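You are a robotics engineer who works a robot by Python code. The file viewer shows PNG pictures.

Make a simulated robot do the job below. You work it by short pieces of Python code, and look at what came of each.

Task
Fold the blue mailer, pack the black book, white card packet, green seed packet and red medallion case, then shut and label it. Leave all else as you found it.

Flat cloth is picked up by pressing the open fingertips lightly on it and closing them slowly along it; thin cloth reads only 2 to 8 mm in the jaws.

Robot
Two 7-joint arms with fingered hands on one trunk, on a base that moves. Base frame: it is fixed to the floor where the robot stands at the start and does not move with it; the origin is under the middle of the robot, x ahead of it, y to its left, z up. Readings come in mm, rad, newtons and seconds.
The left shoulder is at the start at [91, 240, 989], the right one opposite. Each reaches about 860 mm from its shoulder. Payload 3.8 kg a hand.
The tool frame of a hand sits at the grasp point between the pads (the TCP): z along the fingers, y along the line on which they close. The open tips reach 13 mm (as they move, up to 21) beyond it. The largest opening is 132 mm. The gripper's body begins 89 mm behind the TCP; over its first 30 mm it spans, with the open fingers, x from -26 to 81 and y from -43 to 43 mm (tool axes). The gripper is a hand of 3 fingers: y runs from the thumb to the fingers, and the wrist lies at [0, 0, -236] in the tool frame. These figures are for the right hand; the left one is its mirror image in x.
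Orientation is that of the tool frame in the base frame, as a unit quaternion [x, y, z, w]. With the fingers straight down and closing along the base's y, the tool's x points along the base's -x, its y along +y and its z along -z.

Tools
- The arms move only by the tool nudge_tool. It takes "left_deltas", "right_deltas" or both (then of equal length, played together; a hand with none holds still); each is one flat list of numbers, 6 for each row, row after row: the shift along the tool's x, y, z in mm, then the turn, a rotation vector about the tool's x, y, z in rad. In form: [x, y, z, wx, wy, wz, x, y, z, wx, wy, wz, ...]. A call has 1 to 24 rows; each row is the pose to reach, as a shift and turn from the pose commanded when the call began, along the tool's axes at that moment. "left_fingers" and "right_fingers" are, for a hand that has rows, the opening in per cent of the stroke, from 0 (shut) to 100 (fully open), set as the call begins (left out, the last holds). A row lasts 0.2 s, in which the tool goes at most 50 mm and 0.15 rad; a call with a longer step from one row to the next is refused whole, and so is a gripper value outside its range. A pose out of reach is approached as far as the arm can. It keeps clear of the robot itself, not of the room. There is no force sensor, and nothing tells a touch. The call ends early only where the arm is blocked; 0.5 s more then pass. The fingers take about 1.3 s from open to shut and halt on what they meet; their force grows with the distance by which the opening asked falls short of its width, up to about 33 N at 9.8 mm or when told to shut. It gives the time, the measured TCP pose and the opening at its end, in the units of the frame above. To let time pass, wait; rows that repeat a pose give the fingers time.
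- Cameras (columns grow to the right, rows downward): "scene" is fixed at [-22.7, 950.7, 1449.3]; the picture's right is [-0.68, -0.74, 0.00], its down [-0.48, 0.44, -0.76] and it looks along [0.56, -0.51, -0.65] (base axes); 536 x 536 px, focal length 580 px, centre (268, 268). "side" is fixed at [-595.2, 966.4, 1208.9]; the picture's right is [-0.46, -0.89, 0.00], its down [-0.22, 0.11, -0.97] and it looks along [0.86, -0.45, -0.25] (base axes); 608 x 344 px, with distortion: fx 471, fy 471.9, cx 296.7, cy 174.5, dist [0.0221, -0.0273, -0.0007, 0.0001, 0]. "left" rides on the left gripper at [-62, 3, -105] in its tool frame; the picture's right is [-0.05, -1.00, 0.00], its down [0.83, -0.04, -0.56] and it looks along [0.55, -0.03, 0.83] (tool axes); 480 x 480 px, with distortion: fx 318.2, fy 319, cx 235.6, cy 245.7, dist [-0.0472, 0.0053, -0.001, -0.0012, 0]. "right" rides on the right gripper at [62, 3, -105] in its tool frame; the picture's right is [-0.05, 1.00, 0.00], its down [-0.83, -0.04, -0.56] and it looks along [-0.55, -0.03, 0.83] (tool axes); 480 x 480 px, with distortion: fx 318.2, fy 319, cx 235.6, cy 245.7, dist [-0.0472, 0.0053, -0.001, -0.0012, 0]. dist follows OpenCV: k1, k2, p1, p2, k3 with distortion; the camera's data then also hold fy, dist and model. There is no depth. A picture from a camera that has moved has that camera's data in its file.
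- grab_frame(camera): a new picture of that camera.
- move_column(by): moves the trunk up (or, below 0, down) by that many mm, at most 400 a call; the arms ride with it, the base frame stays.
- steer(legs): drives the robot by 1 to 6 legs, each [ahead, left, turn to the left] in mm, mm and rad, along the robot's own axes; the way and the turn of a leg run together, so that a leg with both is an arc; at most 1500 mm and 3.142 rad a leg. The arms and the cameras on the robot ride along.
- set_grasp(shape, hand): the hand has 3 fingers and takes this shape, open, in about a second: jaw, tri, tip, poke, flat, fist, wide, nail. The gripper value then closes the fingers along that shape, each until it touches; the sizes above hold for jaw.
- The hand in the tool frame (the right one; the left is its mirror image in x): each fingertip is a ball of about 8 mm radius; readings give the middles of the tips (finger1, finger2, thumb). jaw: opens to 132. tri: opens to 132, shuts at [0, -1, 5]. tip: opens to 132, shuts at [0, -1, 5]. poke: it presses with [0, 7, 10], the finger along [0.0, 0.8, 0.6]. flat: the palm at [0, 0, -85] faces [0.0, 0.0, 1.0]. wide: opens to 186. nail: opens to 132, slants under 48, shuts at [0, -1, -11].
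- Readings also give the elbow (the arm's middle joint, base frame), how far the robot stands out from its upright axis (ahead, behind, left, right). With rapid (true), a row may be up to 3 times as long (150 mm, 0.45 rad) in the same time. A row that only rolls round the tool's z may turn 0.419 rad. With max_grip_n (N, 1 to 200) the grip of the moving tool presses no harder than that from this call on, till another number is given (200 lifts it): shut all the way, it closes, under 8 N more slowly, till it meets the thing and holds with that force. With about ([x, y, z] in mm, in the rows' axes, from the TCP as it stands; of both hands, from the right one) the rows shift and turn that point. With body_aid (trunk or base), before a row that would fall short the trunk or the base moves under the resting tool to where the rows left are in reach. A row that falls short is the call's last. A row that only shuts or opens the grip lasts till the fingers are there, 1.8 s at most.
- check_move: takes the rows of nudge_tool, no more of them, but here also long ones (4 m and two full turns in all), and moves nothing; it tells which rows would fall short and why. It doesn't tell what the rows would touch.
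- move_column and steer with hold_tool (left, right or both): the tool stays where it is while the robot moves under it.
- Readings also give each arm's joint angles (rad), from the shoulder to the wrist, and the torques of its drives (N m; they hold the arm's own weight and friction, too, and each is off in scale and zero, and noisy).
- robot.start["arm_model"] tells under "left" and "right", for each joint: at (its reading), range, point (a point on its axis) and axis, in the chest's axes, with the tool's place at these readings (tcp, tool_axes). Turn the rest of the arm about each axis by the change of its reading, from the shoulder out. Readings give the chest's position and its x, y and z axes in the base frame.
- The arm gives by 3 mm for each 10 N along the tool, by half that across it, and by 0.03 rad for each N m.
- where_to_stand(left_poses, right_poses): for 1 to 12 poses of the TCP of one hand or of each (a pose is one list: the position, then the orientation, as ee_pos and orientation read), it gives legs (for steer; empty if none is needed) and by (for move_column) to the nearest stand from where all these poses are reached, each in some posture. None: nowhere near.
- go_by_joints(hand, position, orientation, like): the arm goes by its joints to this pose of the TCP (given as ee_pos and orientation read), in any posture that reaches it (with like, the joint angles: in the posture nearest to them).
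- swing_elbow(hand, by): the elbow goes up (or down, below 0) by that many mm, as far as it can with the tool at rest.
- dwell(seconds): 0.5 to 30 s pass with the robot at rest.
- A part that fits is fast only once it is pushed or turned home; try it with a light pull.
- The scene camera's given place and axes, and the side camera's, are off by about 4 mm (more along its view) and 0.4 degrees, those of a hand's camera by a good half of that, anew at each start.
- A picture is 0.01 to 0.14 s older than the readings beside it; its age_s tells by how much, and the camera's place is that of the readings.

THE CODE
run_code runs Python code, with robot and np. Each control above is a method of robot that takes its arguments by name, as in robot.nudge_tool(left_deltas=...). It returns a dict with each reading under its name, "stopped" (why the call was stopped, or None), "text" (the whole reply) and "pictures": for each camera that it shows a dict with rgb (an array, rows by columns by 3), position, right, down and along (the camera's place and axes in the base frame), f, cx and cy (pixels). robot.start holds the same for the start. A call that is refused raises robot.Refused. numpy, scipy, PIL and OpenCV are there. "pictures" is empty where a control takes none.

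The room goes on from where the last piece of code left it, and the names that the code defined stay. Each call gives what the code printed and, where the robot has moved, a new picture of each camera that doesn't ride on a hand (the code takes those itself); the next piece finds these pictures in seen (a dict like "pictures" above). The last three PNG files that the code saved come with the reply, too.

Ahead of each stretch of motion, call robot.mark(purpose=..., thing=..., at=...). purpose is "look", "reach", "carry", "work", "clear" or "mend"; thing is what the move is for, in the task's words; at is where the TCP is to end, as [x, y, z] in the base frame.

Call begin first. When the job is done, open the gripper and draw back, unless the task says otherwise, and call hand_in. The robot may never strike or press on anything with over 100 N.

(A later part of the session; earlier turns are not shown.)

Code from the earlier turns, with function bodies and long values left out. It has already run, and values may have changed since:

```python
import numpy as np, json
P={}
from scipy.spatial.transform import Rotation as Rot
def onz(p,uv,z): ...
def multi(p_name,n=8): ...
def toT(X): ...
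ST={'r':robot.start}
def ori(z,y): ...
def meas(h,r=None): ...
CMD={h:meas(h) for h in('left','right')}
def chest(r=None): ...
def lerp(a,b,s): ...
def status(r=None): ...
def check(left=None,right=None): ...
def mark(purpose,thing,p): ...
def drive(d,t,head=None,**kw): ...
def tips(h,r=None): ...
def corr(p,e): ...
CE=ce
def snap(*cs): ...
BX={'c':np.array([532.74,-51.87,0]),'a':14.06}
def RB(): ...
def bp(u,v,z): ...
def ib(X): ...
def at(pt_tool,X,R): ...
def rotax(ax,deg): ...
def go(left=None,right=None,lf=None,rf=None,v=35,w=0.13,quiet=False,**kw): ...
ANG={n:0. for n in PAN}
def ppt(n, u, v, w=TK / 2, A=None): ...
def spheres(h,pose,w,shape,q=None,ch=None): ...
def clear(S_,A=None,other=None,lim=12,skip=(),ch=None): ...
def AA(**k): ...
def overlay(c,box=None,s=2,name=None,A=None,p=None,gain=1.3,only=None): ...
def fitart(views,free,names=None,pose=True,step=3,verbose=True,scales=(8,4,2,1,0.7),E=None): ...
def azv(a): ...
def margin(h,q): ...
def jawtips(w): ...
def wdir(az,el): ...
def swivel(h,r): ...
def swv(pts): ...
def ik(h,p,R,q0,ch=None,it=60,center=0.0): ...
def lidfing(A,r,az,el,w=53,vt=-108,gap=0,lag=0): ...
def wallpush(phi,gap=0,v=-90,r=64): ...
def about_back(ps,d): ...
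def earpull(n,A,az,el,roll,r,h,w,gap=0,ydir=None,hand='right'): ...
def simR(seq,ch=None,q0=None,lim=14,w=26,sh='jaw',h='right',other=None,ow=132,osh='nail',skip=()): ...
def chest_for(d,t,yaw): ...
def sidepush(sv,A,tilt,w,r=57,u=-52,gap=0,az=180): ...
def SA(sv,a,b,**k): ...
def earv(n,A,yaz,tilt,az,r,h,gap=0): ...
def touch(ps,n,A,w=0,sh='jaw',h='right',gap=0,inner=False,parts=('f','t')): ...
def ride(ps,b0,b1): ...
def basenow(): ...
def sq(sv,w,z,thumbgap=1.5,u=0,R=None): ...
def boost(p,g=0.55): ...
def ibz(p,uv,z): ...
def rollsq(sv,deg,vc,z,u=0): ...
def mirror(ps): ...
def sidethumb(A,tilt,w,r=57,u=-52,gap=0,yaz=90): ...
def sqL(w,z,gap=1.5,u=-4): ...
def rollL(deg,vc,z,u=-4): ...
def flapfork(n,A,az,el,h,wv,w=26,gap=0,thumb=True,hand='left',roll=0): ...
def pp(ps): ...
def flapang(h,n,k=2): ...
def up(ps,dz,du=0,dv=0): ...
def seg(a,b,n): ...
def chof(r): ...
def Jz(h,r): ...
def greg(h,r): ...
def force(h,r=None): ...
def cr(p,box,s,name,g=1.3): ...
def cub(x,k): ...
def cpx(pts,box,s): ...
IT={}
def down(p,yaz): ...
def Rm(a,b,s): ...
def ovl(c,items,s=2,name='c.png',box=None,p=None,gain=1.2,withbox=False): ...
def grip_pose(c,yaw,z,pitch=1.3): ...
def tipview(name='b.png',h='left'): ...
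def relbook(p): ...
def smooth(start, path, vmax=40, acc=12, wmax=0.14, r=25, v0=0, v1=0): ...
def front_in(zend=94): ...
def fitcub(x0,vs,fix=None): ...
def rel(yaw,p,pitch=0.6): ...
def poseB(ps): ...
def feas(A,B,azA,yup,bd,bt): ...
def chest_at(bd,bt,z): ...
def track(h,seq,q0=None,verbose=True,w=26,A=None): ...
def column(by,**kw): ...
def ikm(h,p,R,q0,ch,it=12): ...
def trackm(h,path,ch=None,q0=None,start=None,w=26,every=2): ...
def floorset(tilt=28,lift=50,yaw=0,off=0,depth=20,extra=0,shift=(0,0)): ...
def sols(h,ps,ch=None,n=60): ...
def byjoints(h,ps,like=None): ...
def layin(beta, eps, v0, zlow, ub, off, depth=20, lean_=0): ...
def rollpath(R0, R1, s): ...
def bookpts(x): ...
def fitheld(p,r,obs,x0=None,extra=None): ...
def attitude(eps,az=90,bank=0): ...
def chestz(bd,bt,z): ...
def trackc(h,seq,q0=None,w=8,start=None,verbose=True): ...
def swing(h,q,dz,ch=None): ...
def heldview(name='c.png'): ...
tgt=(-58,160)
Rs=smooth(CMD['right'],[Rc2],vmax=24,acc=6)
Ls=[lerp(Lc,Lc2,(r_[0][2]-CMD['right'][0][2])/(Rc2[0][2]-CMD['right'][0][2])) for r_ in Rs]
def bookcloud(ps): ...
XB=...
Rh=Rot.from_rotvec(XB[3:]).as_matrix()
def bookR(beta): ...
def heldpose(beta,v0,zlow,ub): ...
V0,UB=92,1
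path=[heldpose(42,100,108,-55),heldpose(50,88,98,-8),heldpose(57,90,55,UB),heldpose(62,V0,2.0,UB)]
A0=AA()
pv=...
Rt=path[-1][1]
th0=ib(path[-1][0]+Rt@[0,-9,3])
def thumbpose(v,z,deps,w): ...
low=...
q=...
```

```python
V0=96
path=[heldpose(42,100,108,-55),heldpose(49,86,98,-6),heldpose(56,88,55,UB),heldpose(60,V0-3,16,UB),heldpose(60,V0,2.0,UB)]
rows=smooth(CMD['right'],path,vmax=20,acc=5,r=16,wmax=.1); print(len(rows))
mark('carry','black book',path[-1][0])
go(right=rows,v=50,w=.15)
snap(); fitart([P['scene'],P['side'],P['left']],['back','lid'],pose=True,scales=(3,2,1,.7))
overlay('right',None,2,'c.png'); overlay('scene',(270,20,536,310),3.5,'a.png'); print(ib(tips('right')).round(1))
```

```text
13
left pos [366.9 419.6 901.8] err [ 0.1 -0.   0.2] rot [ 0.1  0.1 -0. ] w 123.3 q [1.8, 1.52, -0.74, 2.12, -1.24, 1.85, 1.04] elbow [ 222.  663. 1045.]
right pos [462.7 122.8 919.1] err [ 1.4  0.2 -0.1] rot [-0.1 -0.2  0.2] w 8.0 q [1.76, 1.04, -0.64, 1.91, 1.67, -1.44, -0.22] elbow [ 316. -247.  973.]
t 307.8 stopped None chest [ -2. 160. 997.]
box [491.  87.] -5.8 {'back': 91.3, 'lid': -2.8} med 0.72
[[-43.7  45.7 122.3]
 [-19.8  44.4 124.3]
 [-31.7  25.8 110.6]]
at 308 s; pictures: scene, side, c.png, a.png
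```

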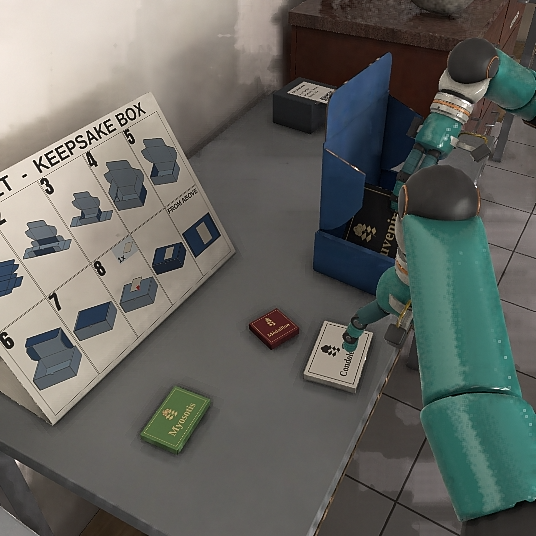

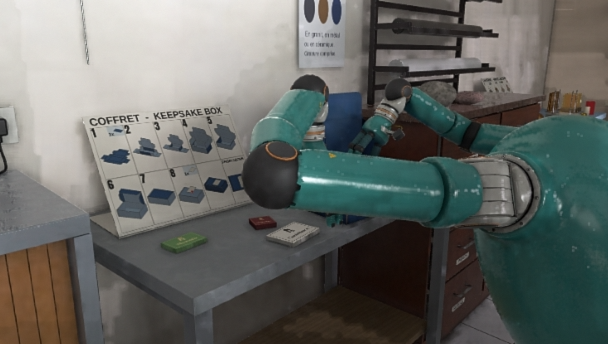

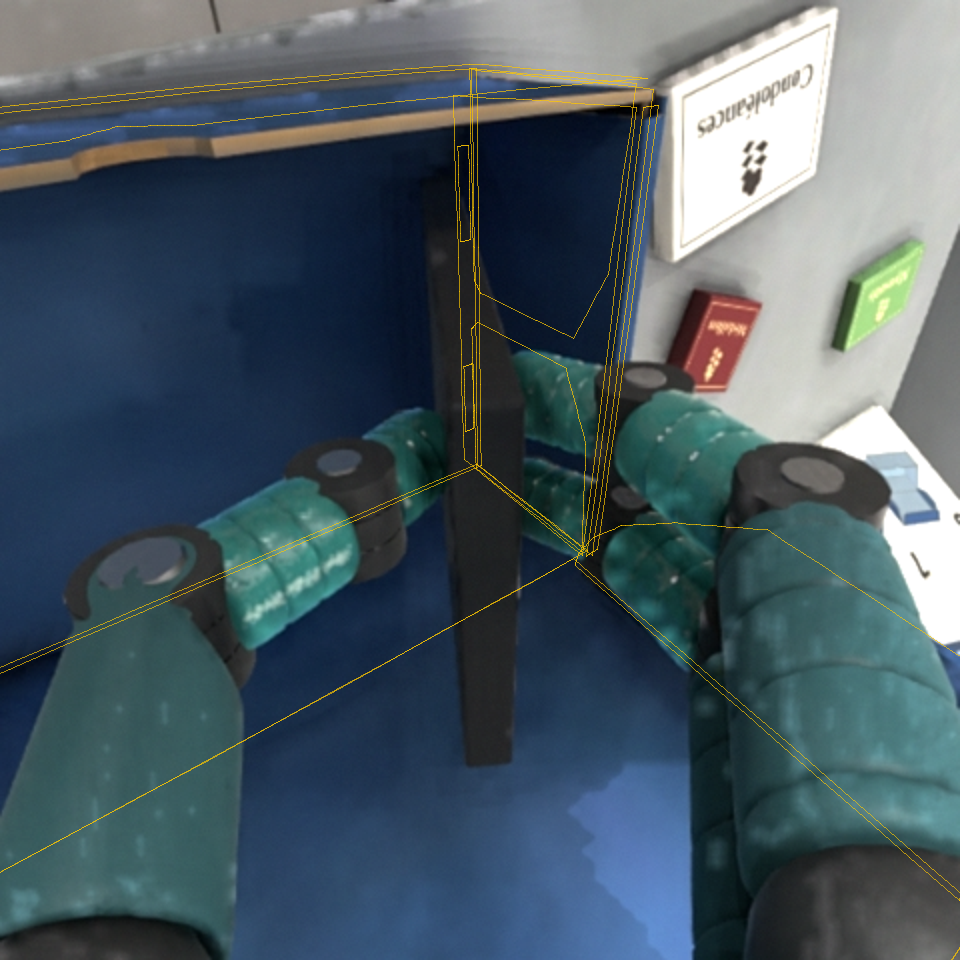

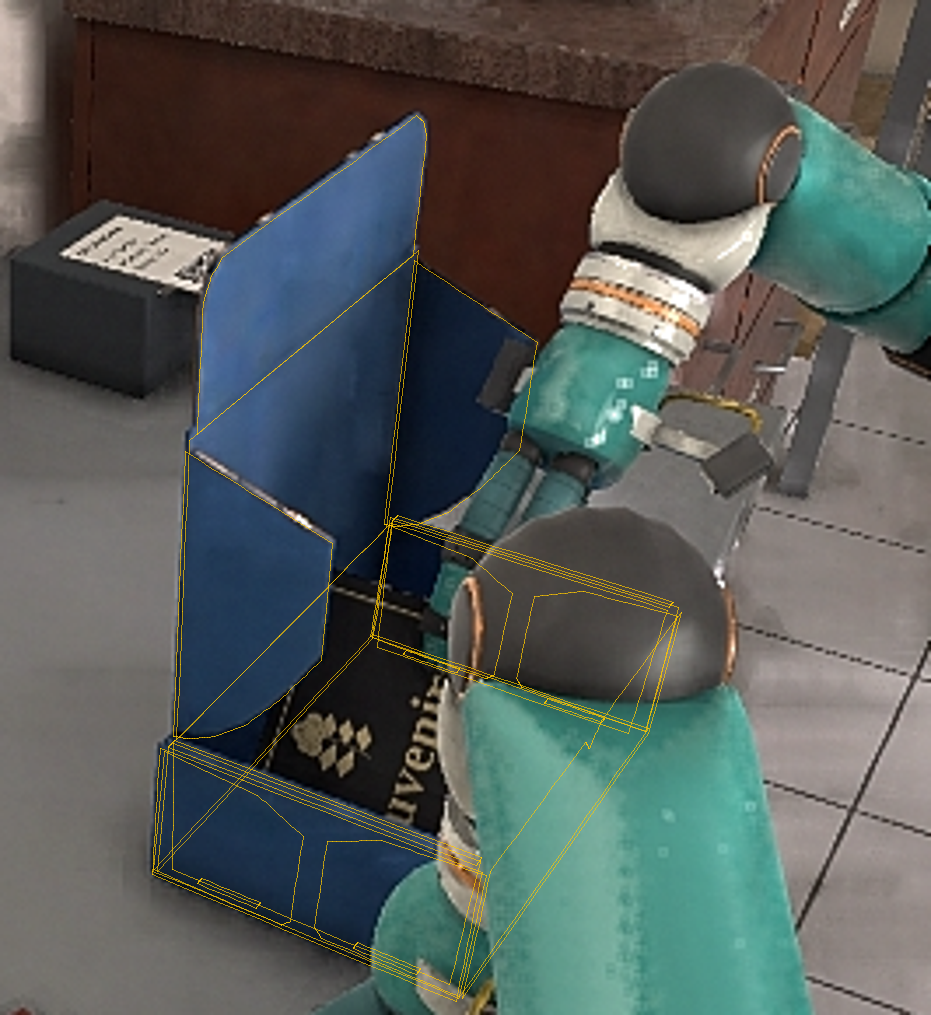

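```python
Rt=path[-1][1]; th0=ib(tips('right')[2]); th0[0]=-32
def tharc(beta): b=np.radians(beta); return V0-129*np.cos(b)-8.3*np.sin(b), 2.6+129*np.sin(b)-8.3*np.cos(b)
s1=[thumbpose(*tharc(b),de,16) for b,de in((57,0),(51,1),(44,2),(38,3),(33,4))]
s2=[thumbpose(-27,50,8,36),thumbpose(-37,36,12,36),thumbpose(-47,24,16,36),thumbpose(-56,18,21,36),thumbpose(-63,17,25,36)]
q=np.array(ST['r']['right_joint angles'])
for ps in s1[-1:]+s2:
    q,e,er=ikm('right',*ps,q,chest(),it=30); S_=spheres('right',ps,36,'jaw',q); print(ib(ps[0]).round(),'eps %.0f'%np.degrees(np.arcsin(-ps[1][2,2])),'m%.2f j%d'%margin('right',q),clear(S_,AA(),None,20,('table',)))
go(right=s1,rf=12,v=50,w=.15,quiet=True)
snap('right','scene'); cr(P['right'],(0,0,480,480),2,'b.png',1.6)
go(right=s2,rf=27,v=50,w=.15)
snap(); overlay('right',None,2,'c.png',gain=1.6); overlay('scene',(270,20,536,310),3.5,'a.png'); print(ib(tips('right')).round(1))
```

```text
[-33.  -4.  78.] eps 58 m0.55 j4 []
[-33.  -5.  66.] eps 62 m0.54 j6 []
[-33. -14.  50.] eps 66 m0.51 j6 []
[-33. -23.  37.] eps 70 m0.49 j6 ['t2-base 13', 'f1-front 20', 't0-spineR 20', 't0-innerR 17']
[-33. -31.  28.] eps 75 m0.44 j6 ['t2-base 7', 'f0-front 18', 't0-fearR 15', 't0-sideR 18', 't0-spineR 16', 't0-innerR 11']
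[-33. -37.  26.] eps 79 m0.41 j6 ['t2-base 6', 'f0-front 18', 't0-fearR 11', 't0-sideR 14', 't0-spineR 12', 't0-innerR 7']
left pos [366.7 419.6 901.8] err [-0.1  0.   0.2] rot [ 0.1  0.1 -0. ] w 123.3 q [1.8, 1.52, -0.74, 2.13, -1.24, 1.85, 1.04] elbow [ 217.  662. 1047.]
right pos [454.2  52.6 824. ] err [-0.1 -0.9 -1.7] rot [ 0.2 -0.2  0.1] w 36.6 q [1.76, 1.06, -0.85, 1.94, 1.53, -1.66, -0.24] elbow [ 317. -253.  973.]
t 311.3 stopped None chest [  -1.  160. 1000.]
[[-45.4 -11.8  22.8]
 [-22.2 -10.6  24.6]
 [-32.4 -63.7  15.3]]
at 311 s; pictures: scene, side, b.png, c.png, a.png
```

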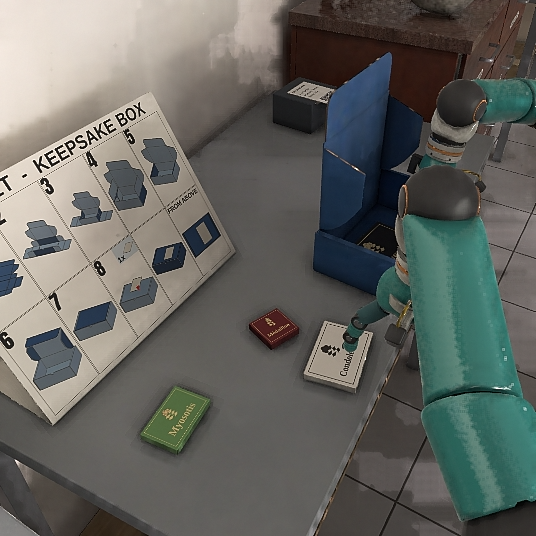

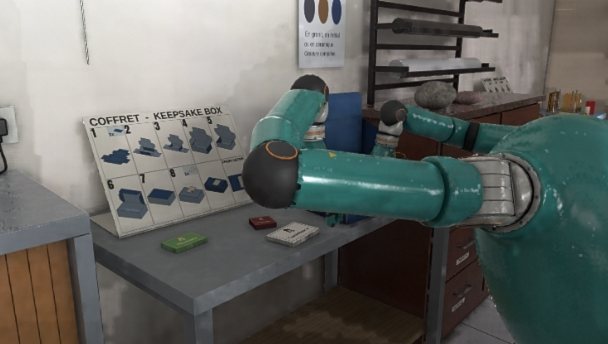

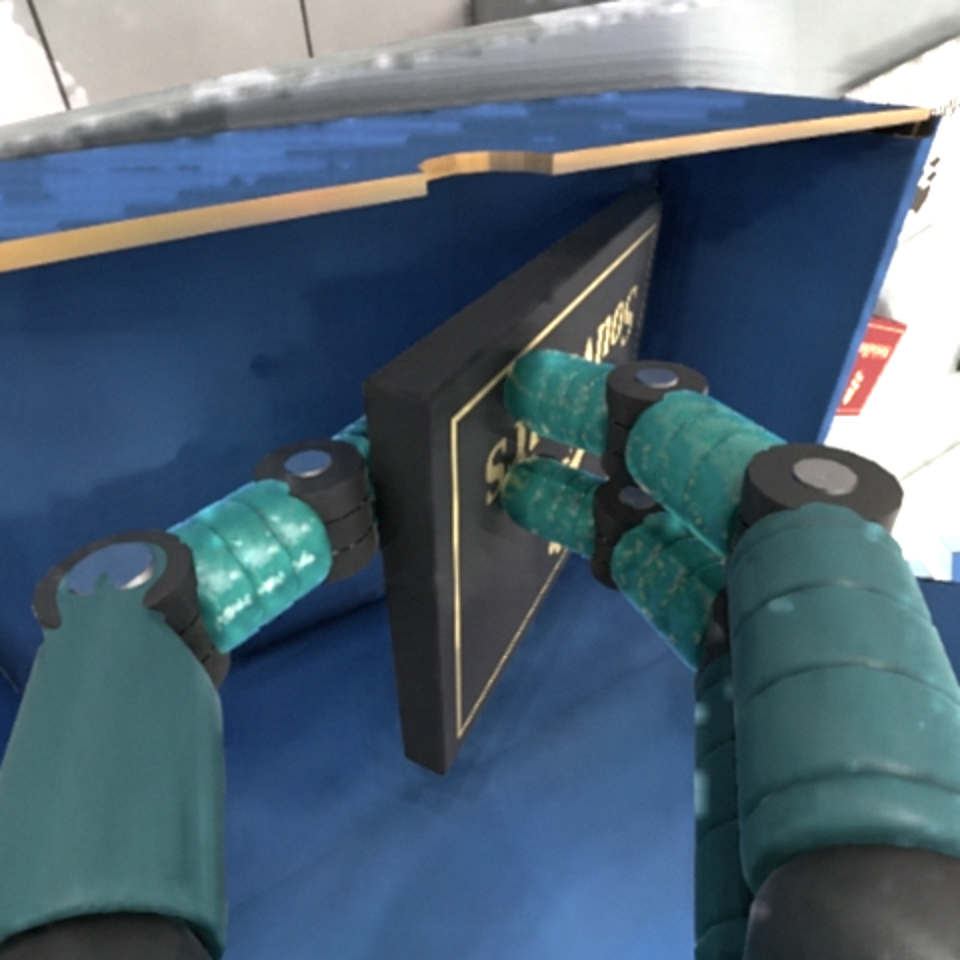

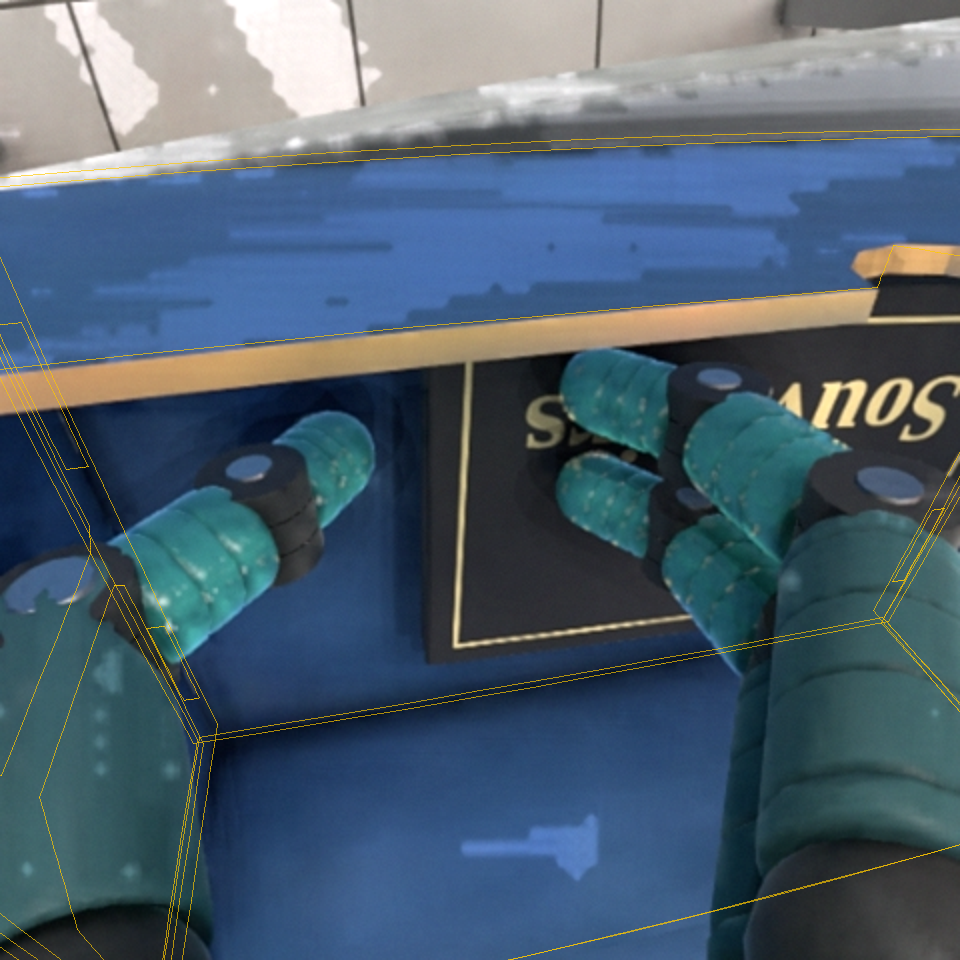

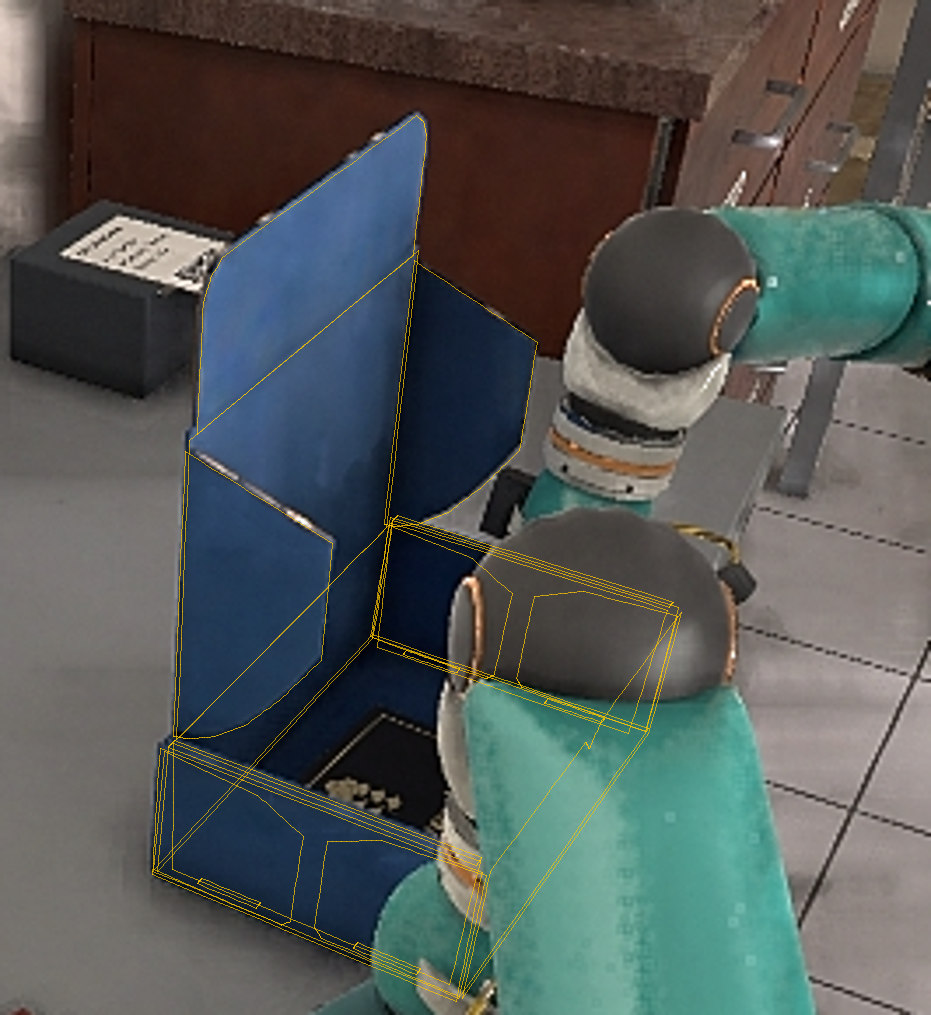

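```python
snap()
status()
print(BX, ANG)
print(IT)
import inspect
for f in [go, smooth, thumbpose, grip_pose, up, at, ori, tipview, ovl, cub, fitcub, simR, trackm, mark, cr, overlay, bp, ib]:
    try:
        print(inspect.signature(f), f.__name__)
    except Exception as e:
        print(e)
cr(P['scene'],(270,20,536,310),3.5,'a.png')
cr(P['right'],(0,0,480,480),2,'b.png')
cr(P['left'],(0,0,480,480),2,'c.png')
```

```text
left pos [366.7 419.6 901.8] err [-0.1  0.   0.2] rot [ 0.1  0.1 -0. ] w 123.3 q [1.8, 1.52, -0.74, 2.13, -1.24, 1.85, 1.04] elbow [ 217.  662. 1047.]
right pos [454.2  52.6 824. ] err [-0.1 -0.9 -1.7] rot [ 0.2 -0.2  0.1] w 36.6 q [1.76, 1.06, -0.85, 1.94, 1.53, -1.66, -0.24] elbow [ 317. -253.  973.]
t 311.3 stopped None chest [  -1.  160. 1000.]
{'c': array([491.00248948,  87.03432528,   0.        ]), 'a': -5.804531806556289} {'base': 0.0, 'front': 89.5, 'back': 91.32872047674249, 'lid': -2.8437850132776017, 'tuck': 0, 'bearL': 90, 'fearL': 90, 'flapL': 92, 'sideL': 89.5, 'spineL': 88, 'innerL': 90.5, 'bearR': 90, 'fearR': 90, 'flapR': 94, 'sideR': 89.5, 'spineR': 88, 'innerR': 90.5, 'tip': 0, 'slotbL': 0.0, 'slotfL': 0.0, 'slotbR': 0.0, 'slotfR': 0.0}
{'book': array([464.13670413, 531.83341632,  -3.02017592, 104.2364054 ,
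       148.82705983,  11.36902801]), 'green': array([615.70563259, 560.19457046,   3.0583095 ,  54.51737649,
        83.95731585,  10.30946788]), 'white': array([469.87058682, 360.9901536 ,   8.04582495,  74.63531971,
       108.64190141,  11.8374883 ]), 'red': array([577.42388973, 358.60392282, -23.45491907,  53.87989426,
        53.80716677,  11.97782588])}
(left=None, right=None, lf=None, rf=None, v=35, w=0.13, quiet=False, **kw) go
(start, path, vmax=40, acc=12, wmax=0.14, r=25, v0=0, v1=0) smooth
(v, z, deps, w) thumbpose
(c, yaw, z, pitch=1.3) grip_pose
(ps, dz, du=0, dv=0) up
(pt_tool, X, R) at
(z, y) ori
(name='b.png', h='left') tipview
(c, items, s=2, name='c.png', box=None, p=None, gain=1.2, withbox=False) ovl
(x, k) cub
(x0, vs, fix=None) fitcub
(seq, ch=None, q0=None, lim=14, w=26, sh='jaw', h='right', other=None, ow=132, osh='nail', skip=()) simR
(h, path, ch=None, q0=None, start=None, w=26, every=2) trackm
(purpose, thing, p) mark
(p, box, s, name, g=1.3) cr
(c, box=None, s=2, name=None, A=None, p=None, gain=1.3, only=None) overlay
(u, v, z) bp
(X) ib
at 311 s; pictures: a.png, b.png, c.png
```

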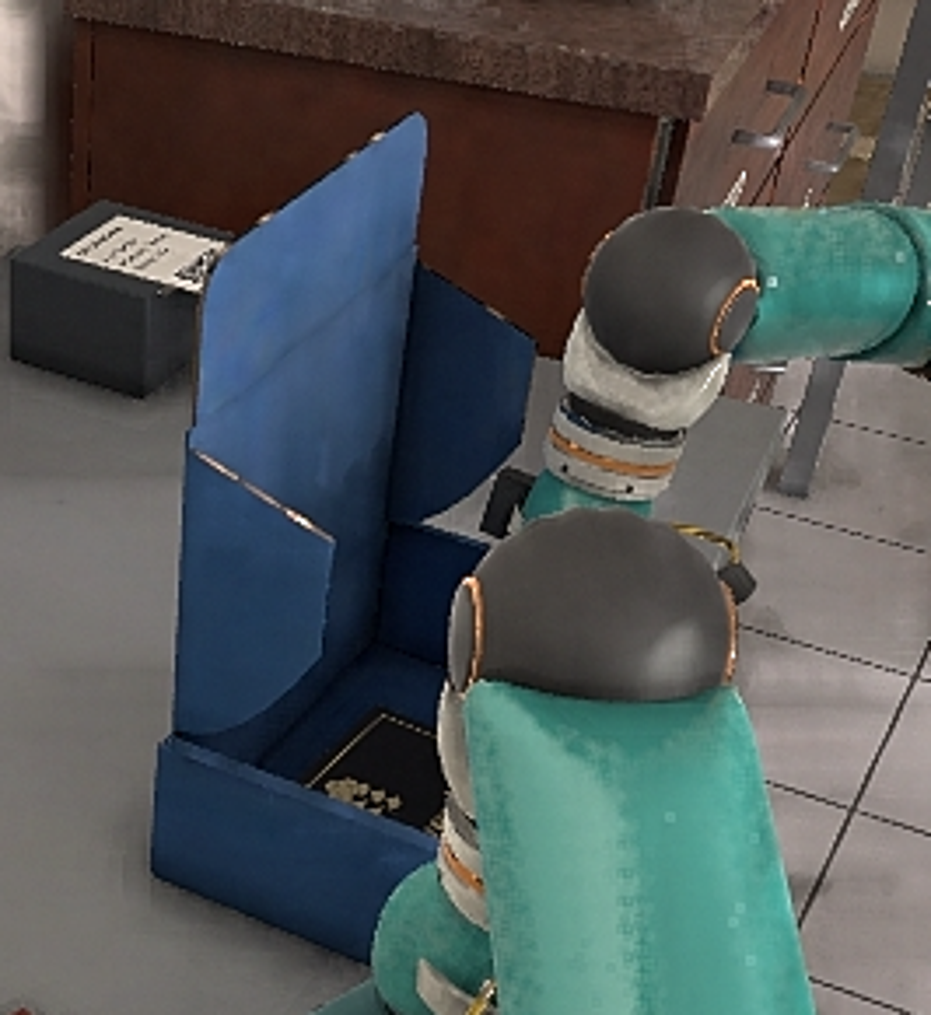

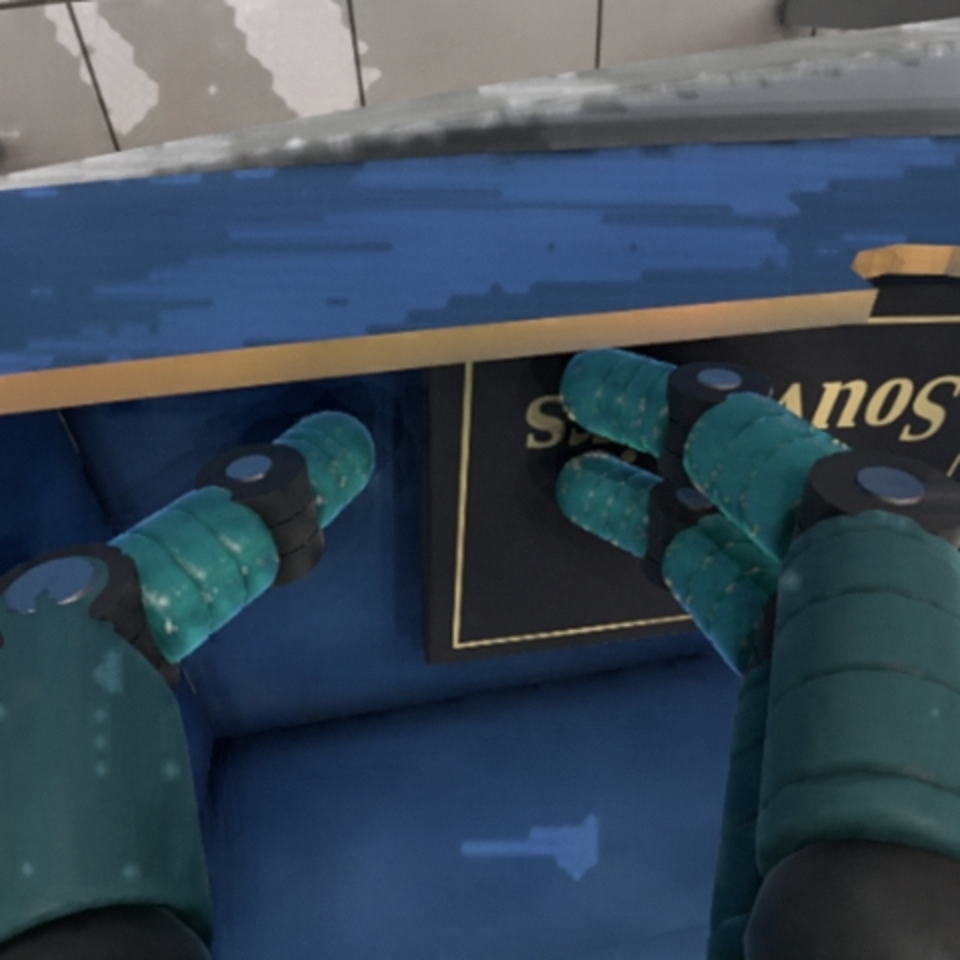

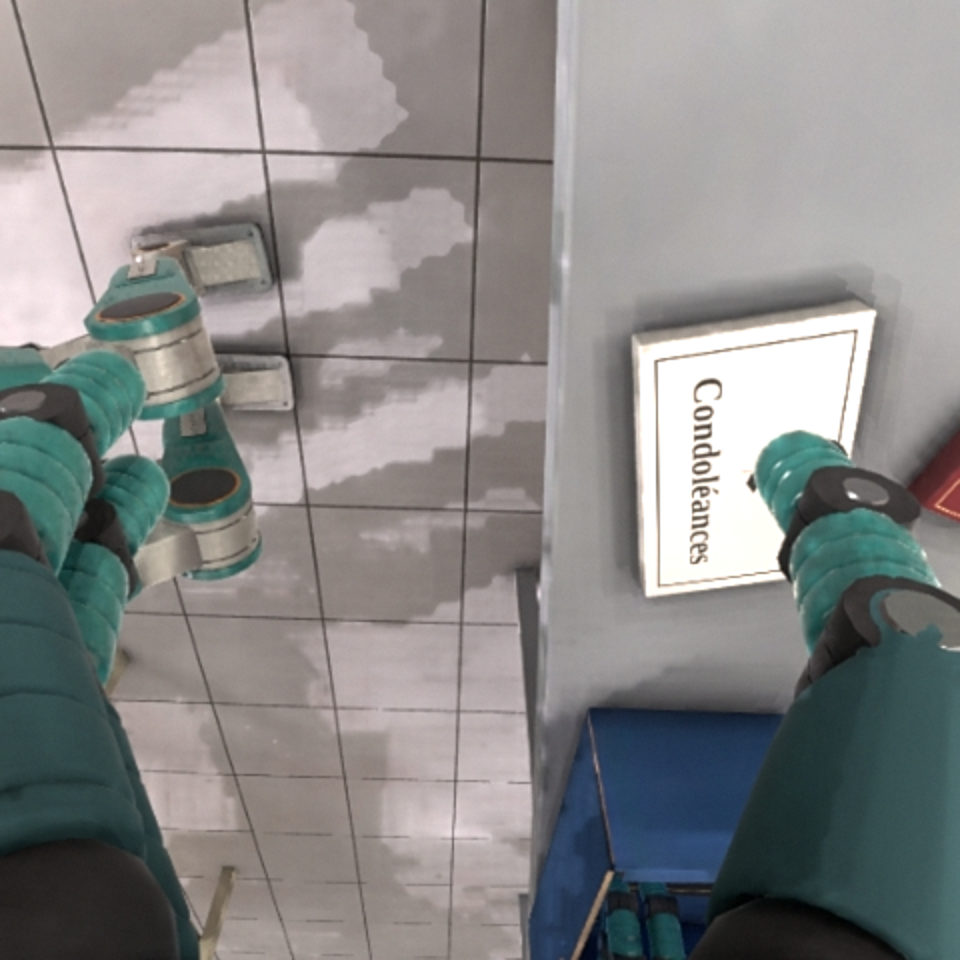

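```python
import inspect
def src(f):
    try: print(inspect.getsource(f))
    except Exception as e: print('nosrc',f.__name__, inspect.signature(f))
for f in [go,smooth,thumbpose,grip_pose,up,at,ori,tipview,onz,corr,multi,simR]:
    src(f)
```

```text
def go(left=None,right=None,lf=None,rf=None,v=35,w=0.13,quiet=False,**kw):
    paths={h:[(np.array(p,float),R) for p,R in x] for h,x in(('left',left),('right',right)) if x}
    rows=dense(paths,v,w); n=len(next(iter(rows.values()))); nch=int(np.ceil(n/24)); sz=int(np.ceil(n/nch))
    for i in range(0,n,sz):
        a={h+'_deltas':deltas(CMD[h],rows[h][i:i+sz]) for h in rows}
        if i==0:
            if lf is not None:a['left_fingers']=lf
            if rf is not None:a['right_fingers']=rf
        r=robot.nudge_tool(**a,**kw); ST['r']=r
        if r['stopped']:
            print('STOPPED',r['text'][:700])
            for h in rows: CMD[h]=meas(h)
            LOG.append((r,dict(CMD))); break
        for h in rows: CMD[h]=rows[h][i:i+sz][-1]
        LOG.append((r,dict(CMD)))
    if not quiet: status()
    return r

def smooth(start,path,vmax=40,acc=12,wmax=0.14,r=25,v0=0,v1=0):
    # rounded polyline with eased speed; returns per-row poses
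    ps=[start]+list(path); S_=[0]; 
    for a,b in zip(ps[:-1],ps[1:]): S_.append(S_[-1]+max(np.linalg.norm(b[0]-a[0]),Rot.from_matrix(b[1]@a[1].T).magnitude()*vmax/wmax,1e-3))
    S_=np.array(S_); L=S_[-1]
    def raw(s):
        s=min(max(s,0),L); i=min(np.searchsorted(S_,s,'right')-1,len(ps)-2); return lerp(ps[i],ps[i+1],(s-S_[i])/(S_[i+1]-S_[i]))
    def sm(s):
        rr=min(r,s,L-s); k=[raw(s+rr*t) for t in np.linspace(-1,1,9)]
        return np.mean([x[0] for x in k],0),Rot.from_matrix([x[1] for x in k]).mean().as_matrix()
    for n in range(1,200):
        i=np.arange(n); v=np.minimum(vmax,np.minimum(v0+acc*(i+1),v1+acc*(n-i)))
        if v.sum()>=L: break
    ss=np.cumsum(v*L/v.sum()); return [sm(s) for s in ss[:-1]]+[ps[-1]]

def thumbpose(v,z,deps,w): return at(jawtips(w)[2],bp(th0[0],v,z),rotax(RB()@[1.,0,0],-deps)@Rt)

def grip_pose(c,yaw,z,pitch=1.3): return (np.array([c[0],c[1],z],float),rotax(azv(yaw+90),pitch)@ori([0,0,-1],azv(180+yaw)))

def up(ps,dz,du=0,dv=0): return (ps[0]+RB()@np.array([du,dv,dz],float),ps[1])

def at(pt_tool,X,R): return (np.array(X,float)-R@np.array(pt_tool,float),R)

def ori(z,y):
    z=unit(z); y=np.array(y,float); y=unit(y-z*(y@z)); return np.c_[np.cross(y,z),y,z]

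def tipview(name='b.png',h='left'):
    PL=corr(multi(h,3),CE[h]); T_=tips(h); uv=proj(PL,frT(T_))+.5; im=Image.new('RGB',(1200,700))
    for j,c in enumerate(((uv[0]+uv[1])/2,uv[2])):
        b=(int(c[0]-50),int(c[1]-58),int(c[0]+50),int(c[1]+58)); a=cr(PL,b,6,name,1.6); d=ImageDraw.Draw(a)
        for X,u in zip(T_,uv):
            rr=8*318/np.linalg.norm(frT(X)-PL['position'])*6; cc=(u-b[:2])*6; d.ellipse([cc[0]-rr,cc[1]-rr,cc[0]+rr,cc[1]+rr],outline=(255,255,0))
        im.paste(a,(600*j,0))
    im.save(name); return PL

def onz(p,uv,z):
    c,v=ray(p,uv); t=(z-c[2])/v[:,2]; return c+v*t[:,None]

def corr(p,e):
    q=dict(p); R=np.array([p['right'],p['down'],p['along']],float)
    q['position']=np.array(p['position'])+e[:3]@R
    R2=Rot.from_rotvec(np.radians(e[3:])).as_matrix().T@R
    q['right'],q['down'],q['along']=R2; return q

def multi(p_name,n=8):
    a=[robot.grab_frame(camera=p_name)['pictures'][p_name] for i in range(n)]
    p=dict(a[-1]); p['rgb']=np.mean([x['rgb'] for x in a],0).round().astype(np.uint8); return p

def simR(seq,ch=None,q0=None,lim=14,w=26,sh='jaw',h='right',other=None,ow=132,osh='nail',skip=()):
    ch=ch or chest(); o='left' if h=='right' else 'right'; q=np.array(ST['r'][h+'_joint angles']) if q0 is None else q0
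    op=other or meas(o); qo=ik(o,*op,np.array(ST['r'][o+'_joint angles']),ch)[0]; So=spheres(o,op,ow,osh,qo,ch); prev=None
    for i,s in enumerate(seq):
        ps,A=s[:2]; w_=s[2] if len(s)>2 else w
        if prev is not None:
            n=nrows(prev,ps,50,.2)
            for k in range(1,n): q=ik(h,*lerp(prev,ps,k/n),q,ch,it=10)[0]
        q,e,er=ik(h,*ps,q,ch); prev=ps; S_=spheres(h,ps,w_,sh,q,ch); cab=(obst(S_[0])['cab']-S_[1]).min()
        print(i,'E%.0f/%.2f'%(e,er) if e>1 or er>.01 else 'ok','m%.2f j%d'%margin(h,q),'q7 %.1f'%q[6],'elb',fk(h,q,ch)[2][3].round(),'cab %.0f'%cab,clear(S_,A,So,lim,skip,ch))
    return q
at 311 s; pictures: none, as the robot has not moved
```

```python
PR=corr(multi('right',4),CE['right'])
pts=np.array([[216,330],[215,185],[300,319],[228,323],[233,182],[345,309]],float)
for z in (11,14):
    X=toT(onz(PR,pts,800+z)); print(z,[ib(x).round(1) for x in X])
cr(PR,(180,140,400,360),4.5,'a.png',2.0)
PS=corr(multi('scene',4),CE['scene'])
cr(PS,(340,200,420,280),12,'b.png',2.2)
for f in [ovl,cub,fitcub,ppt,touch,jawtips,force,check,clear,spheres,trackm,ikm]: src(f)
```

```text
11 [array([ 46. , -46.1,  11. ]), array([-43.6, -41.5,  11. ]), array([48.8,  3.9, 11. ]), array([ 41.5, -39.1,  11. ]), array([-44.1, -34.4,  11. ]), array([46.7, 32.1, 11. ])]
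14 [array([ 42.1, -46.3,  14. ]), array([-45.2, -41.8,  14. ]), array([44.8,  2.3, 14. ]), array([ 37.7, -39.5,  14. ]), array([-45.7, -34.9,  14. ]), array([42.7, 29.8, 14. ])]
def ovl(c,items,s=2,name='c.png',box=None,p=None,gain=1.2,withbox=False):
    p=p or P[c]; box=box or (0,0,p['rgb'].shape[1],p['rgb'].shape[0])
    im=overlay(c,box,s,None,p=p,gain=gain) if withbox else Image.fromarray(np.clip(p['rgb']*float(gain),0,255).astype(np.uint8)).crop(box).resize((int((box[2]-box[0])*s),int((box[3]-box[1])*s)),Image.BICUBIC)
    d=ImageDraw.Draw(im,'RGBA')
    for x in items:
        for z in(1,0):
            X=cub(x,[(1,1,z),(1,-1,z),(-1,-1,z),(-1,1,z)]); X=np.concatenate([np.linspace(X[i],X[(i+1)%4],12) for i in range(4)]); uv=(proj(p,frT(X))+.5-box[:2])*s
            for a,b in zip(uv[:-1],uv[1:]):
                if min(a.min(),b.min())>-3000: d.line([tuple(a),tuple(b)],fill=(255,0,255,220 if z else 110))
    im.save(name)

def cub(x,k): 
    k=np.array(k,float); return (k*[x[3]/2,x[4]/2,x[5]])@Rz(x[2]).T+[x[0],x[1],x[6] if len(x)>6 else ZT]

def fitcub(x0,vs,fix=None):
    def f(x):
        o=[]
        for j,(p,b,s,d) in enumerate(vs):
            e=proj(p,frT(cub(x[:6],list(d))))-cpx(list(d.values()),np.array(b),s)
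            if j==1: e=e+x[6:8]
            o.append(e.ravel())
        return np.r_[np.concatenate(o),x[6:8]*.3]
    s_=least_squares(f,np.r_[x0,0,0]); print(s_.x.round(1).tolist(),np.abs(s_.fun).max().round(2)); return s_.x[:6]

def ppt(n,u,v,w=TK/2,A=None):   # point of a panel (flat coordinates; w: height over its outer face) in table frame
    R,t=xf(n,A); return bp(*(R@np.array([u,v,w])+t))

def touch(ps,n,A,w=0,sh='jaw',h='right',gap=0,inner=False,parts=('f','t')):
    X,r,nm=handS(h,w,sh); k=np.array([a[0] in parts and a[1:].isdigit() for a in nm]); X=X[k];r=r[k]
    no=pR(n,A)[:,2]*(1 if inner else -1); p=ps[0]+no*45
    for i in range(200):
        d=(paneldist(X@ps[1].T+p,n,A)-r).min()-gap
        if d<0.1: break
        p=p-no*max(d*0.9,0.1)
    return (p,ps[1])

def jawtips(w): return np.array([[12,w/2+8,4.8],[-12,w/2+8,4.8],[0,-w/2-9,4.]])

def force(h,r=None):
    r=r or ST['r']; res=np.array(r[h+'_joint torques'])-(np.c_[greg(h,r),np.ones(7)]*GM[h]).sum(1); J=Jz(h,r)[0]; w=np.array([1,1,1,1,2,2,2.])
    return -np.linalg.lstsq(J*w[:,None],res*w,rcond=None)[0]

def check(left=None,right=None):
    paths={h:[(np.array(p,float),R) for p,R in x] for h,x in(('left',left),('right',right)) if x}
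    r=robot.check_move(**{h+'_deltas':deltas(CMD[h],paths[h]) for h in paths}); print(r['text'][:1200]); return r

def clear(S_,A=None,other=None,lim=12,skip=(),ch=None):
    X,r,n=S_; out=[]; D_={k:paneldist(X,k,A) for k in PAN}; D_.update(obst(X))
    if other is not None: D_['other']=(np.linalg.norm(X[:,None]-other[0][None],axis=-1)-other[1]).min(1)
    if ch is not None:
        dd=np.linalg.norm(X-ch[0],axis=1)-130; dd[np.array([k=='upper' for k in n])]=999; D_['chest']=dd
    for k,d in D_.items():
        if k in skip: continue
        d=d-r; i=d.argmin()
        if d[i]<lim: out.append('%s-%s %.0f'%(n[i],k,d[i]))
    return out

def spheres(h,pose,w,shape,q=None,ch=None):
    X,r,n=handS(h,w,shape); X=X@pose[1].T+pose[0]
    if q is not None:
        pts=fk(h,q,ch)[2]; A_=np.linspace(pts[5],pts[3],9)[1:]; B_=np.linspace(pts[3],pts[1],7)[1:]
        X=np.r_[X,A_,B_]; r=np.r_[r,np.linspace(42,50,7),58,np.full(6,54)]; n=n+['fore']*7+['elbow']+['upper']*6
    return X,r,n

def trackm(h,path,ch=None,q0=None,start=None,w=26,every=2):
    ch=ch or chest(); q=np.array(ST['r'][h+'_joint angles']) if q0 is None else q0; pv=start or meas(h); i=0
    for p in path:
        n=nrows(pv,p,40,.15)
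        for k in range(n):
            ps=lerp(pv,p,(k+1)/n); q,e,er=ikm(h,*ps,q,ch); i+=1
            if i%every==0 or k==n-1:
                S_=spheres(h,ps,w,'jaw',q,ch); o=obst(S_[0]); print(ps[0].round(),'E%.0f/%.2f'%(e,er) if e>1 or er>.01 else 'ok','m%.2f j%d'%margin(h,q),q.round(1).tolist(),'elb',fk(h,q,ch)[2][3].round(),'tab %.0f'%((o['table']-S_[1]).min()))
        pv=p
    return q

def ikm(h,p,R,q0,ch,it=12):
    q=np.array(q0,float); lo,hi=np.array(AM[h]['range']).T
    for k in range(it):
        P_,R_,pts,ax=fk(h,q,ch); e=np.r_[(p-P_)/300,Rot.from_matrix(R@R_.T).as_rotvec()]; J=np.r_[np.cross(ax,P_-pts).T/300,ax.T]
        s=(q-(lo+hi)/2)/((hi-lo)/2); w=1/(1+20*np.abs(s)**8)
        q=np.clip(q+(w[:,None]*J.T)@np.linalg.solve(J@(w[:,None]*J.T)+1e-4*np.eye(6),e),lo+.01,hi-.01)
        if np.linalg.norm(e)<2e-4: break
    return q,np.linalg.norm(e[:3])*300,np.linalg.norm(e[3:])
at 311 s; pictures: a.png, b.png
```

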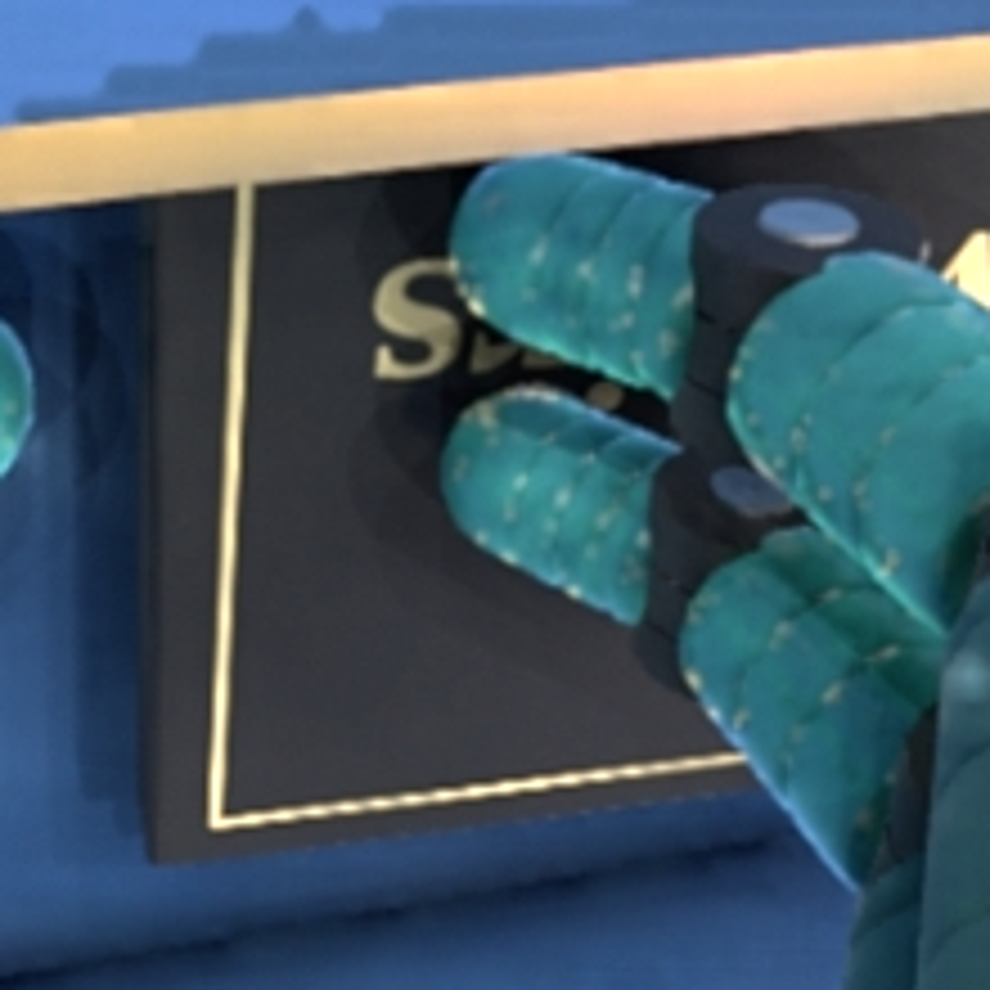

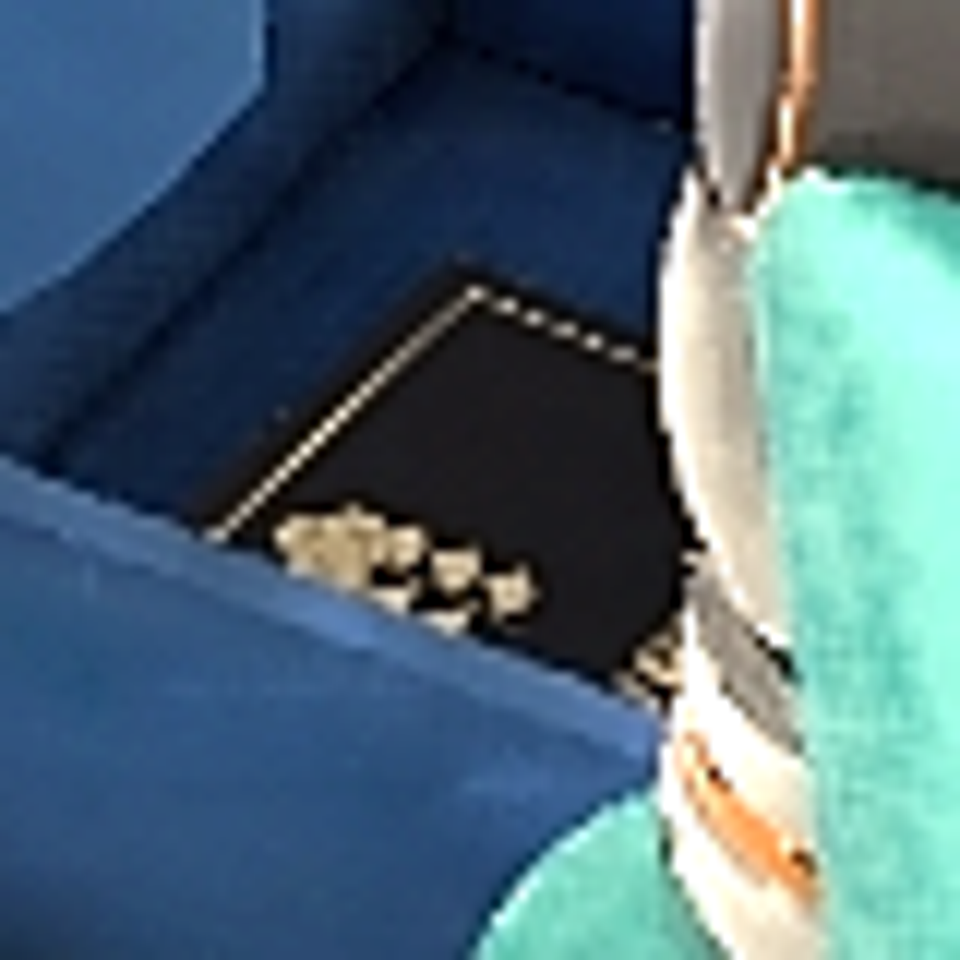

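```python
print([ib(x).round(1) for x in tips('right')])
p0=CMD['right']
pa=up(p0,-3.0); pb=up(p0,-3.0,0,-22)
seq=[(p0,ANG,36),(pa,ANG,36),(up(p0,-3,0,-11),ANG,36),(pb,ANG,36),(up(pb,30,0,4),ANG,36),(up(pb,70,0,8),ANG,36),(up(pb,110,-10,8),ANG,36),(up(pb,110,-70,8),ANG,36)]
simR(seq,lim=16,h='right',ow=123,osh='jaw')
print(force('right').round(1))
print(CMD['right'][1].round(2))
```

```text
[array([-45.4, -11.8,  22.8]), array([-22.2, -10.6,  24.6]), array([-32.4, -63.7,  15.3])]
0 ok m0.56 j6 q7 -0.2 elb [ 311. -259. 1032.] cab 204 ['t2-base 6', 't0-fearR 11', 't0-sideR 14', 't0-spineR 12', 't0-innerR 7', 't2-table 8']
1 ok m0.56 j6 q7 -0.2 elb [ 311. -259. 1031.] cab 204 ['t2-base 3', 't0-fearR 11', 't0-sideR 14', 't0-spineR 13', 't0-innerR 7', 't2-table 5']
2 ok m0.55 j4 q7 -0.3 elb [ 305. -268. 1031.] cab 202 ['t2-base 3', 't0-fearR 0', 't0-sideR 3', 't0-spineR 2', 't0-innerR -4', 't2-table 5']
3 ok m0.54 j4 q7 -0.3 elb [ 298. -276. 1031.] cab 201 ['t2-base 3', 't0-fearR -11', 't0-sideR -8', 't0-spineR -9', 't0-innerR -12', 't2-table 5']
4 ok m0.52 j6 q7 -0.3 elb [ 300. -271. 1048.] cab 206 ['t1-fearR 2', 't0-sideR -0', 't0-spineR -4', 't1-innerR -5']
5 ok m0.47 j6 q7 -0.3 elb [ 300. -265. 1070.] cab 215 []
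6 ok m0.42 j6 q7 -0.3 elb [ 295. -262. 1093.] cab 226 []
7 ok m0.41 j4 q7 -0.1 elb [ 284. -274. 1095.] cab 227 []
[-0.5  0.4  2.8]
[[-0.99  0.07  0.1 ]
 [ 0.09  0.98  0.17]
 [-0.08  0.18 -0.98]]
at 311 s; pictures: none, as the robot has not moved
```

```python
def fpose(u,v,z,el,w,az=0):
    R=rotax(RB()@[1.,0,0],-(el-90))@ori([0,0,-1],RB()@azv(90+az))
    return at(jawtips(w)[:2].mean(0),bp(u,v,z),R)
for el in (79,90,95):
    ps=fpose(-34,-11,23.7,el,36); print(el,ps[1][:,2].round(2),[ib(ps[0]+ps[1]@x).round(1) for x in jawtips(36)])
seq=[(fpose(-30,-11,25,91,36),ANG,36),(fpose(-30,-11,20,92,36),ANG,36),(fpose(-30,-23,20,94,36),ANG,36),(fpose(-30,-35,20,96,36),ANG,36),(fpose(-30,-25,60,96,36),ANG,36),(fpose(-35,-20,110,92,36),ANG,36),(fpose(-90,-20,130,88,36),ANG,36)]
simR(seq,lim=16,h='right',ow=123,osh='jaw')
```

```text
79 [ 0.02  0.19 -0.98] [array([-46. , -11. ,  23.7]), array([-22. , -11. ,  23.7]), array([-34. , -63.2,  14.4])]
90 [ 0.  0. -1.] [array([-46. , -11. ,  23.7]), array([-22. , -11. ,  23.7]), array([-34. , -64. ,  24.5])]
95 [-0.01 -0.09 -1.  ] [array([-46. , -11. ,  23.7]), array([-22. , -11. ,  23.7]), array([-34. , -63.7,  29.1])]
0 ok m0.33 j6 q7 -0.2 elb [ 336. -214. 1038.] cab 224 ['f2-base 14', 't0-innerR 16']
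1 ok m0.32 j6 q7 -0.2 elb [ 338. -211. 1035.] cab 225 ['f2-base 9', 'f2-table 12']
2 ok m0.29 j6 q7 -0.2 elb [ 337. -214. 1036.] cab 224 ['f2-base 9', 't0-fearR 10', 't0-sideR 13', 't0-spineR 8', 't0-innerR 7', 'f2-table 12']
3 ok m0.26 j6 q7 -0.2 elb [ 335. -217. 1036.] cab 222 ['f2-base 9', 't0-fearR 1', 't0-sideR 3', 't0-spineR -2', 't0-innerR -3', 'f2-table 12']
4 ok m0.21 j6 q7 -0.2 elb [ 337. -206. 1061.] cab 235 []
5 ok m0.21 j6 q7 -0.2 elb [ 328. -211. 1088.] cab 241 []
6 ok m0.26 j6 q7 -0.1 elb [ 312. -236. 1096.] cab 235 []
at 311 s; pictures: none, as the robot has not moved
```

```python
mark('work','black book',fpose(-22,-12,19.5,92,36)[0])
rows=smooth(CMD['right'],[fpose(-26,2,30,88,36),fpose(-22,14,27,92,36),fpose(-22,14,20,92,36)],vmax=16,acc=7,wmax=.12,r=6)
simR([(x,ANG,36) for x in rows],lim=10,h='right',ow=123,osh='jaw')
f0=force('right')
go(right=rows,v=50,w=.15)
print(force('right').round(1),f0.round(1)); print([ib(x).round(1) for x in tips('right')])
cr(multi('right',2),(0,0,480,480),2,'b.png',1.6)
```

```text
0 ok m0.51 j6 q7 -0.2 elb [ 317. -249. 1034.] cab 207 ['t2-base 8']
1 ok m0.44 j6 q7 -0.2 elb [ 330. -228. 1038.] cab 217 []
2 ok m0.36 j6 q7 -0.2 elb [ 341. -203. 1040.] cab 231 []
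3 ok m0.32 j6 q7 -0.2 elb [ 348. -188. 1038.] cab 241 []
4 ok m0.32 j6 q7 -0.2 elb [ 348. -187. 1035.] cab 241 ['f2-base 9']
left pos [367.7 419.9 901.1] err [ 0.9  0.3 -0.5] rot [-0.1 -0.1  0. ] w 123.3 q [1.81, 1.52, -0.74, 2.12, -1.24, 1.86, 1.04] elbow [ 219.  664. 1046.]
right pos [468.4  77.  829.3] err [ 0.5 -0.5  3.6] rot [ 0.2 -0.2  0.2] w 35.5 q [2.03, 0.9, -1.12, 1.69, 1.61, -1.77, -0.22] elbow [ 350. -187. 1015.]
t 312.8 stopped None chest [ -2. 161. 997.]
[-1.8  1.1  9.4] [-0.5  0.4  2.8]
[array([-33.1,  11.4,  24. ]), array([-9.2, 12.8, 24.8]), array([-21.8, -39.3,  26.2])]
at 313 s; pictures: scene, side, b.png
```

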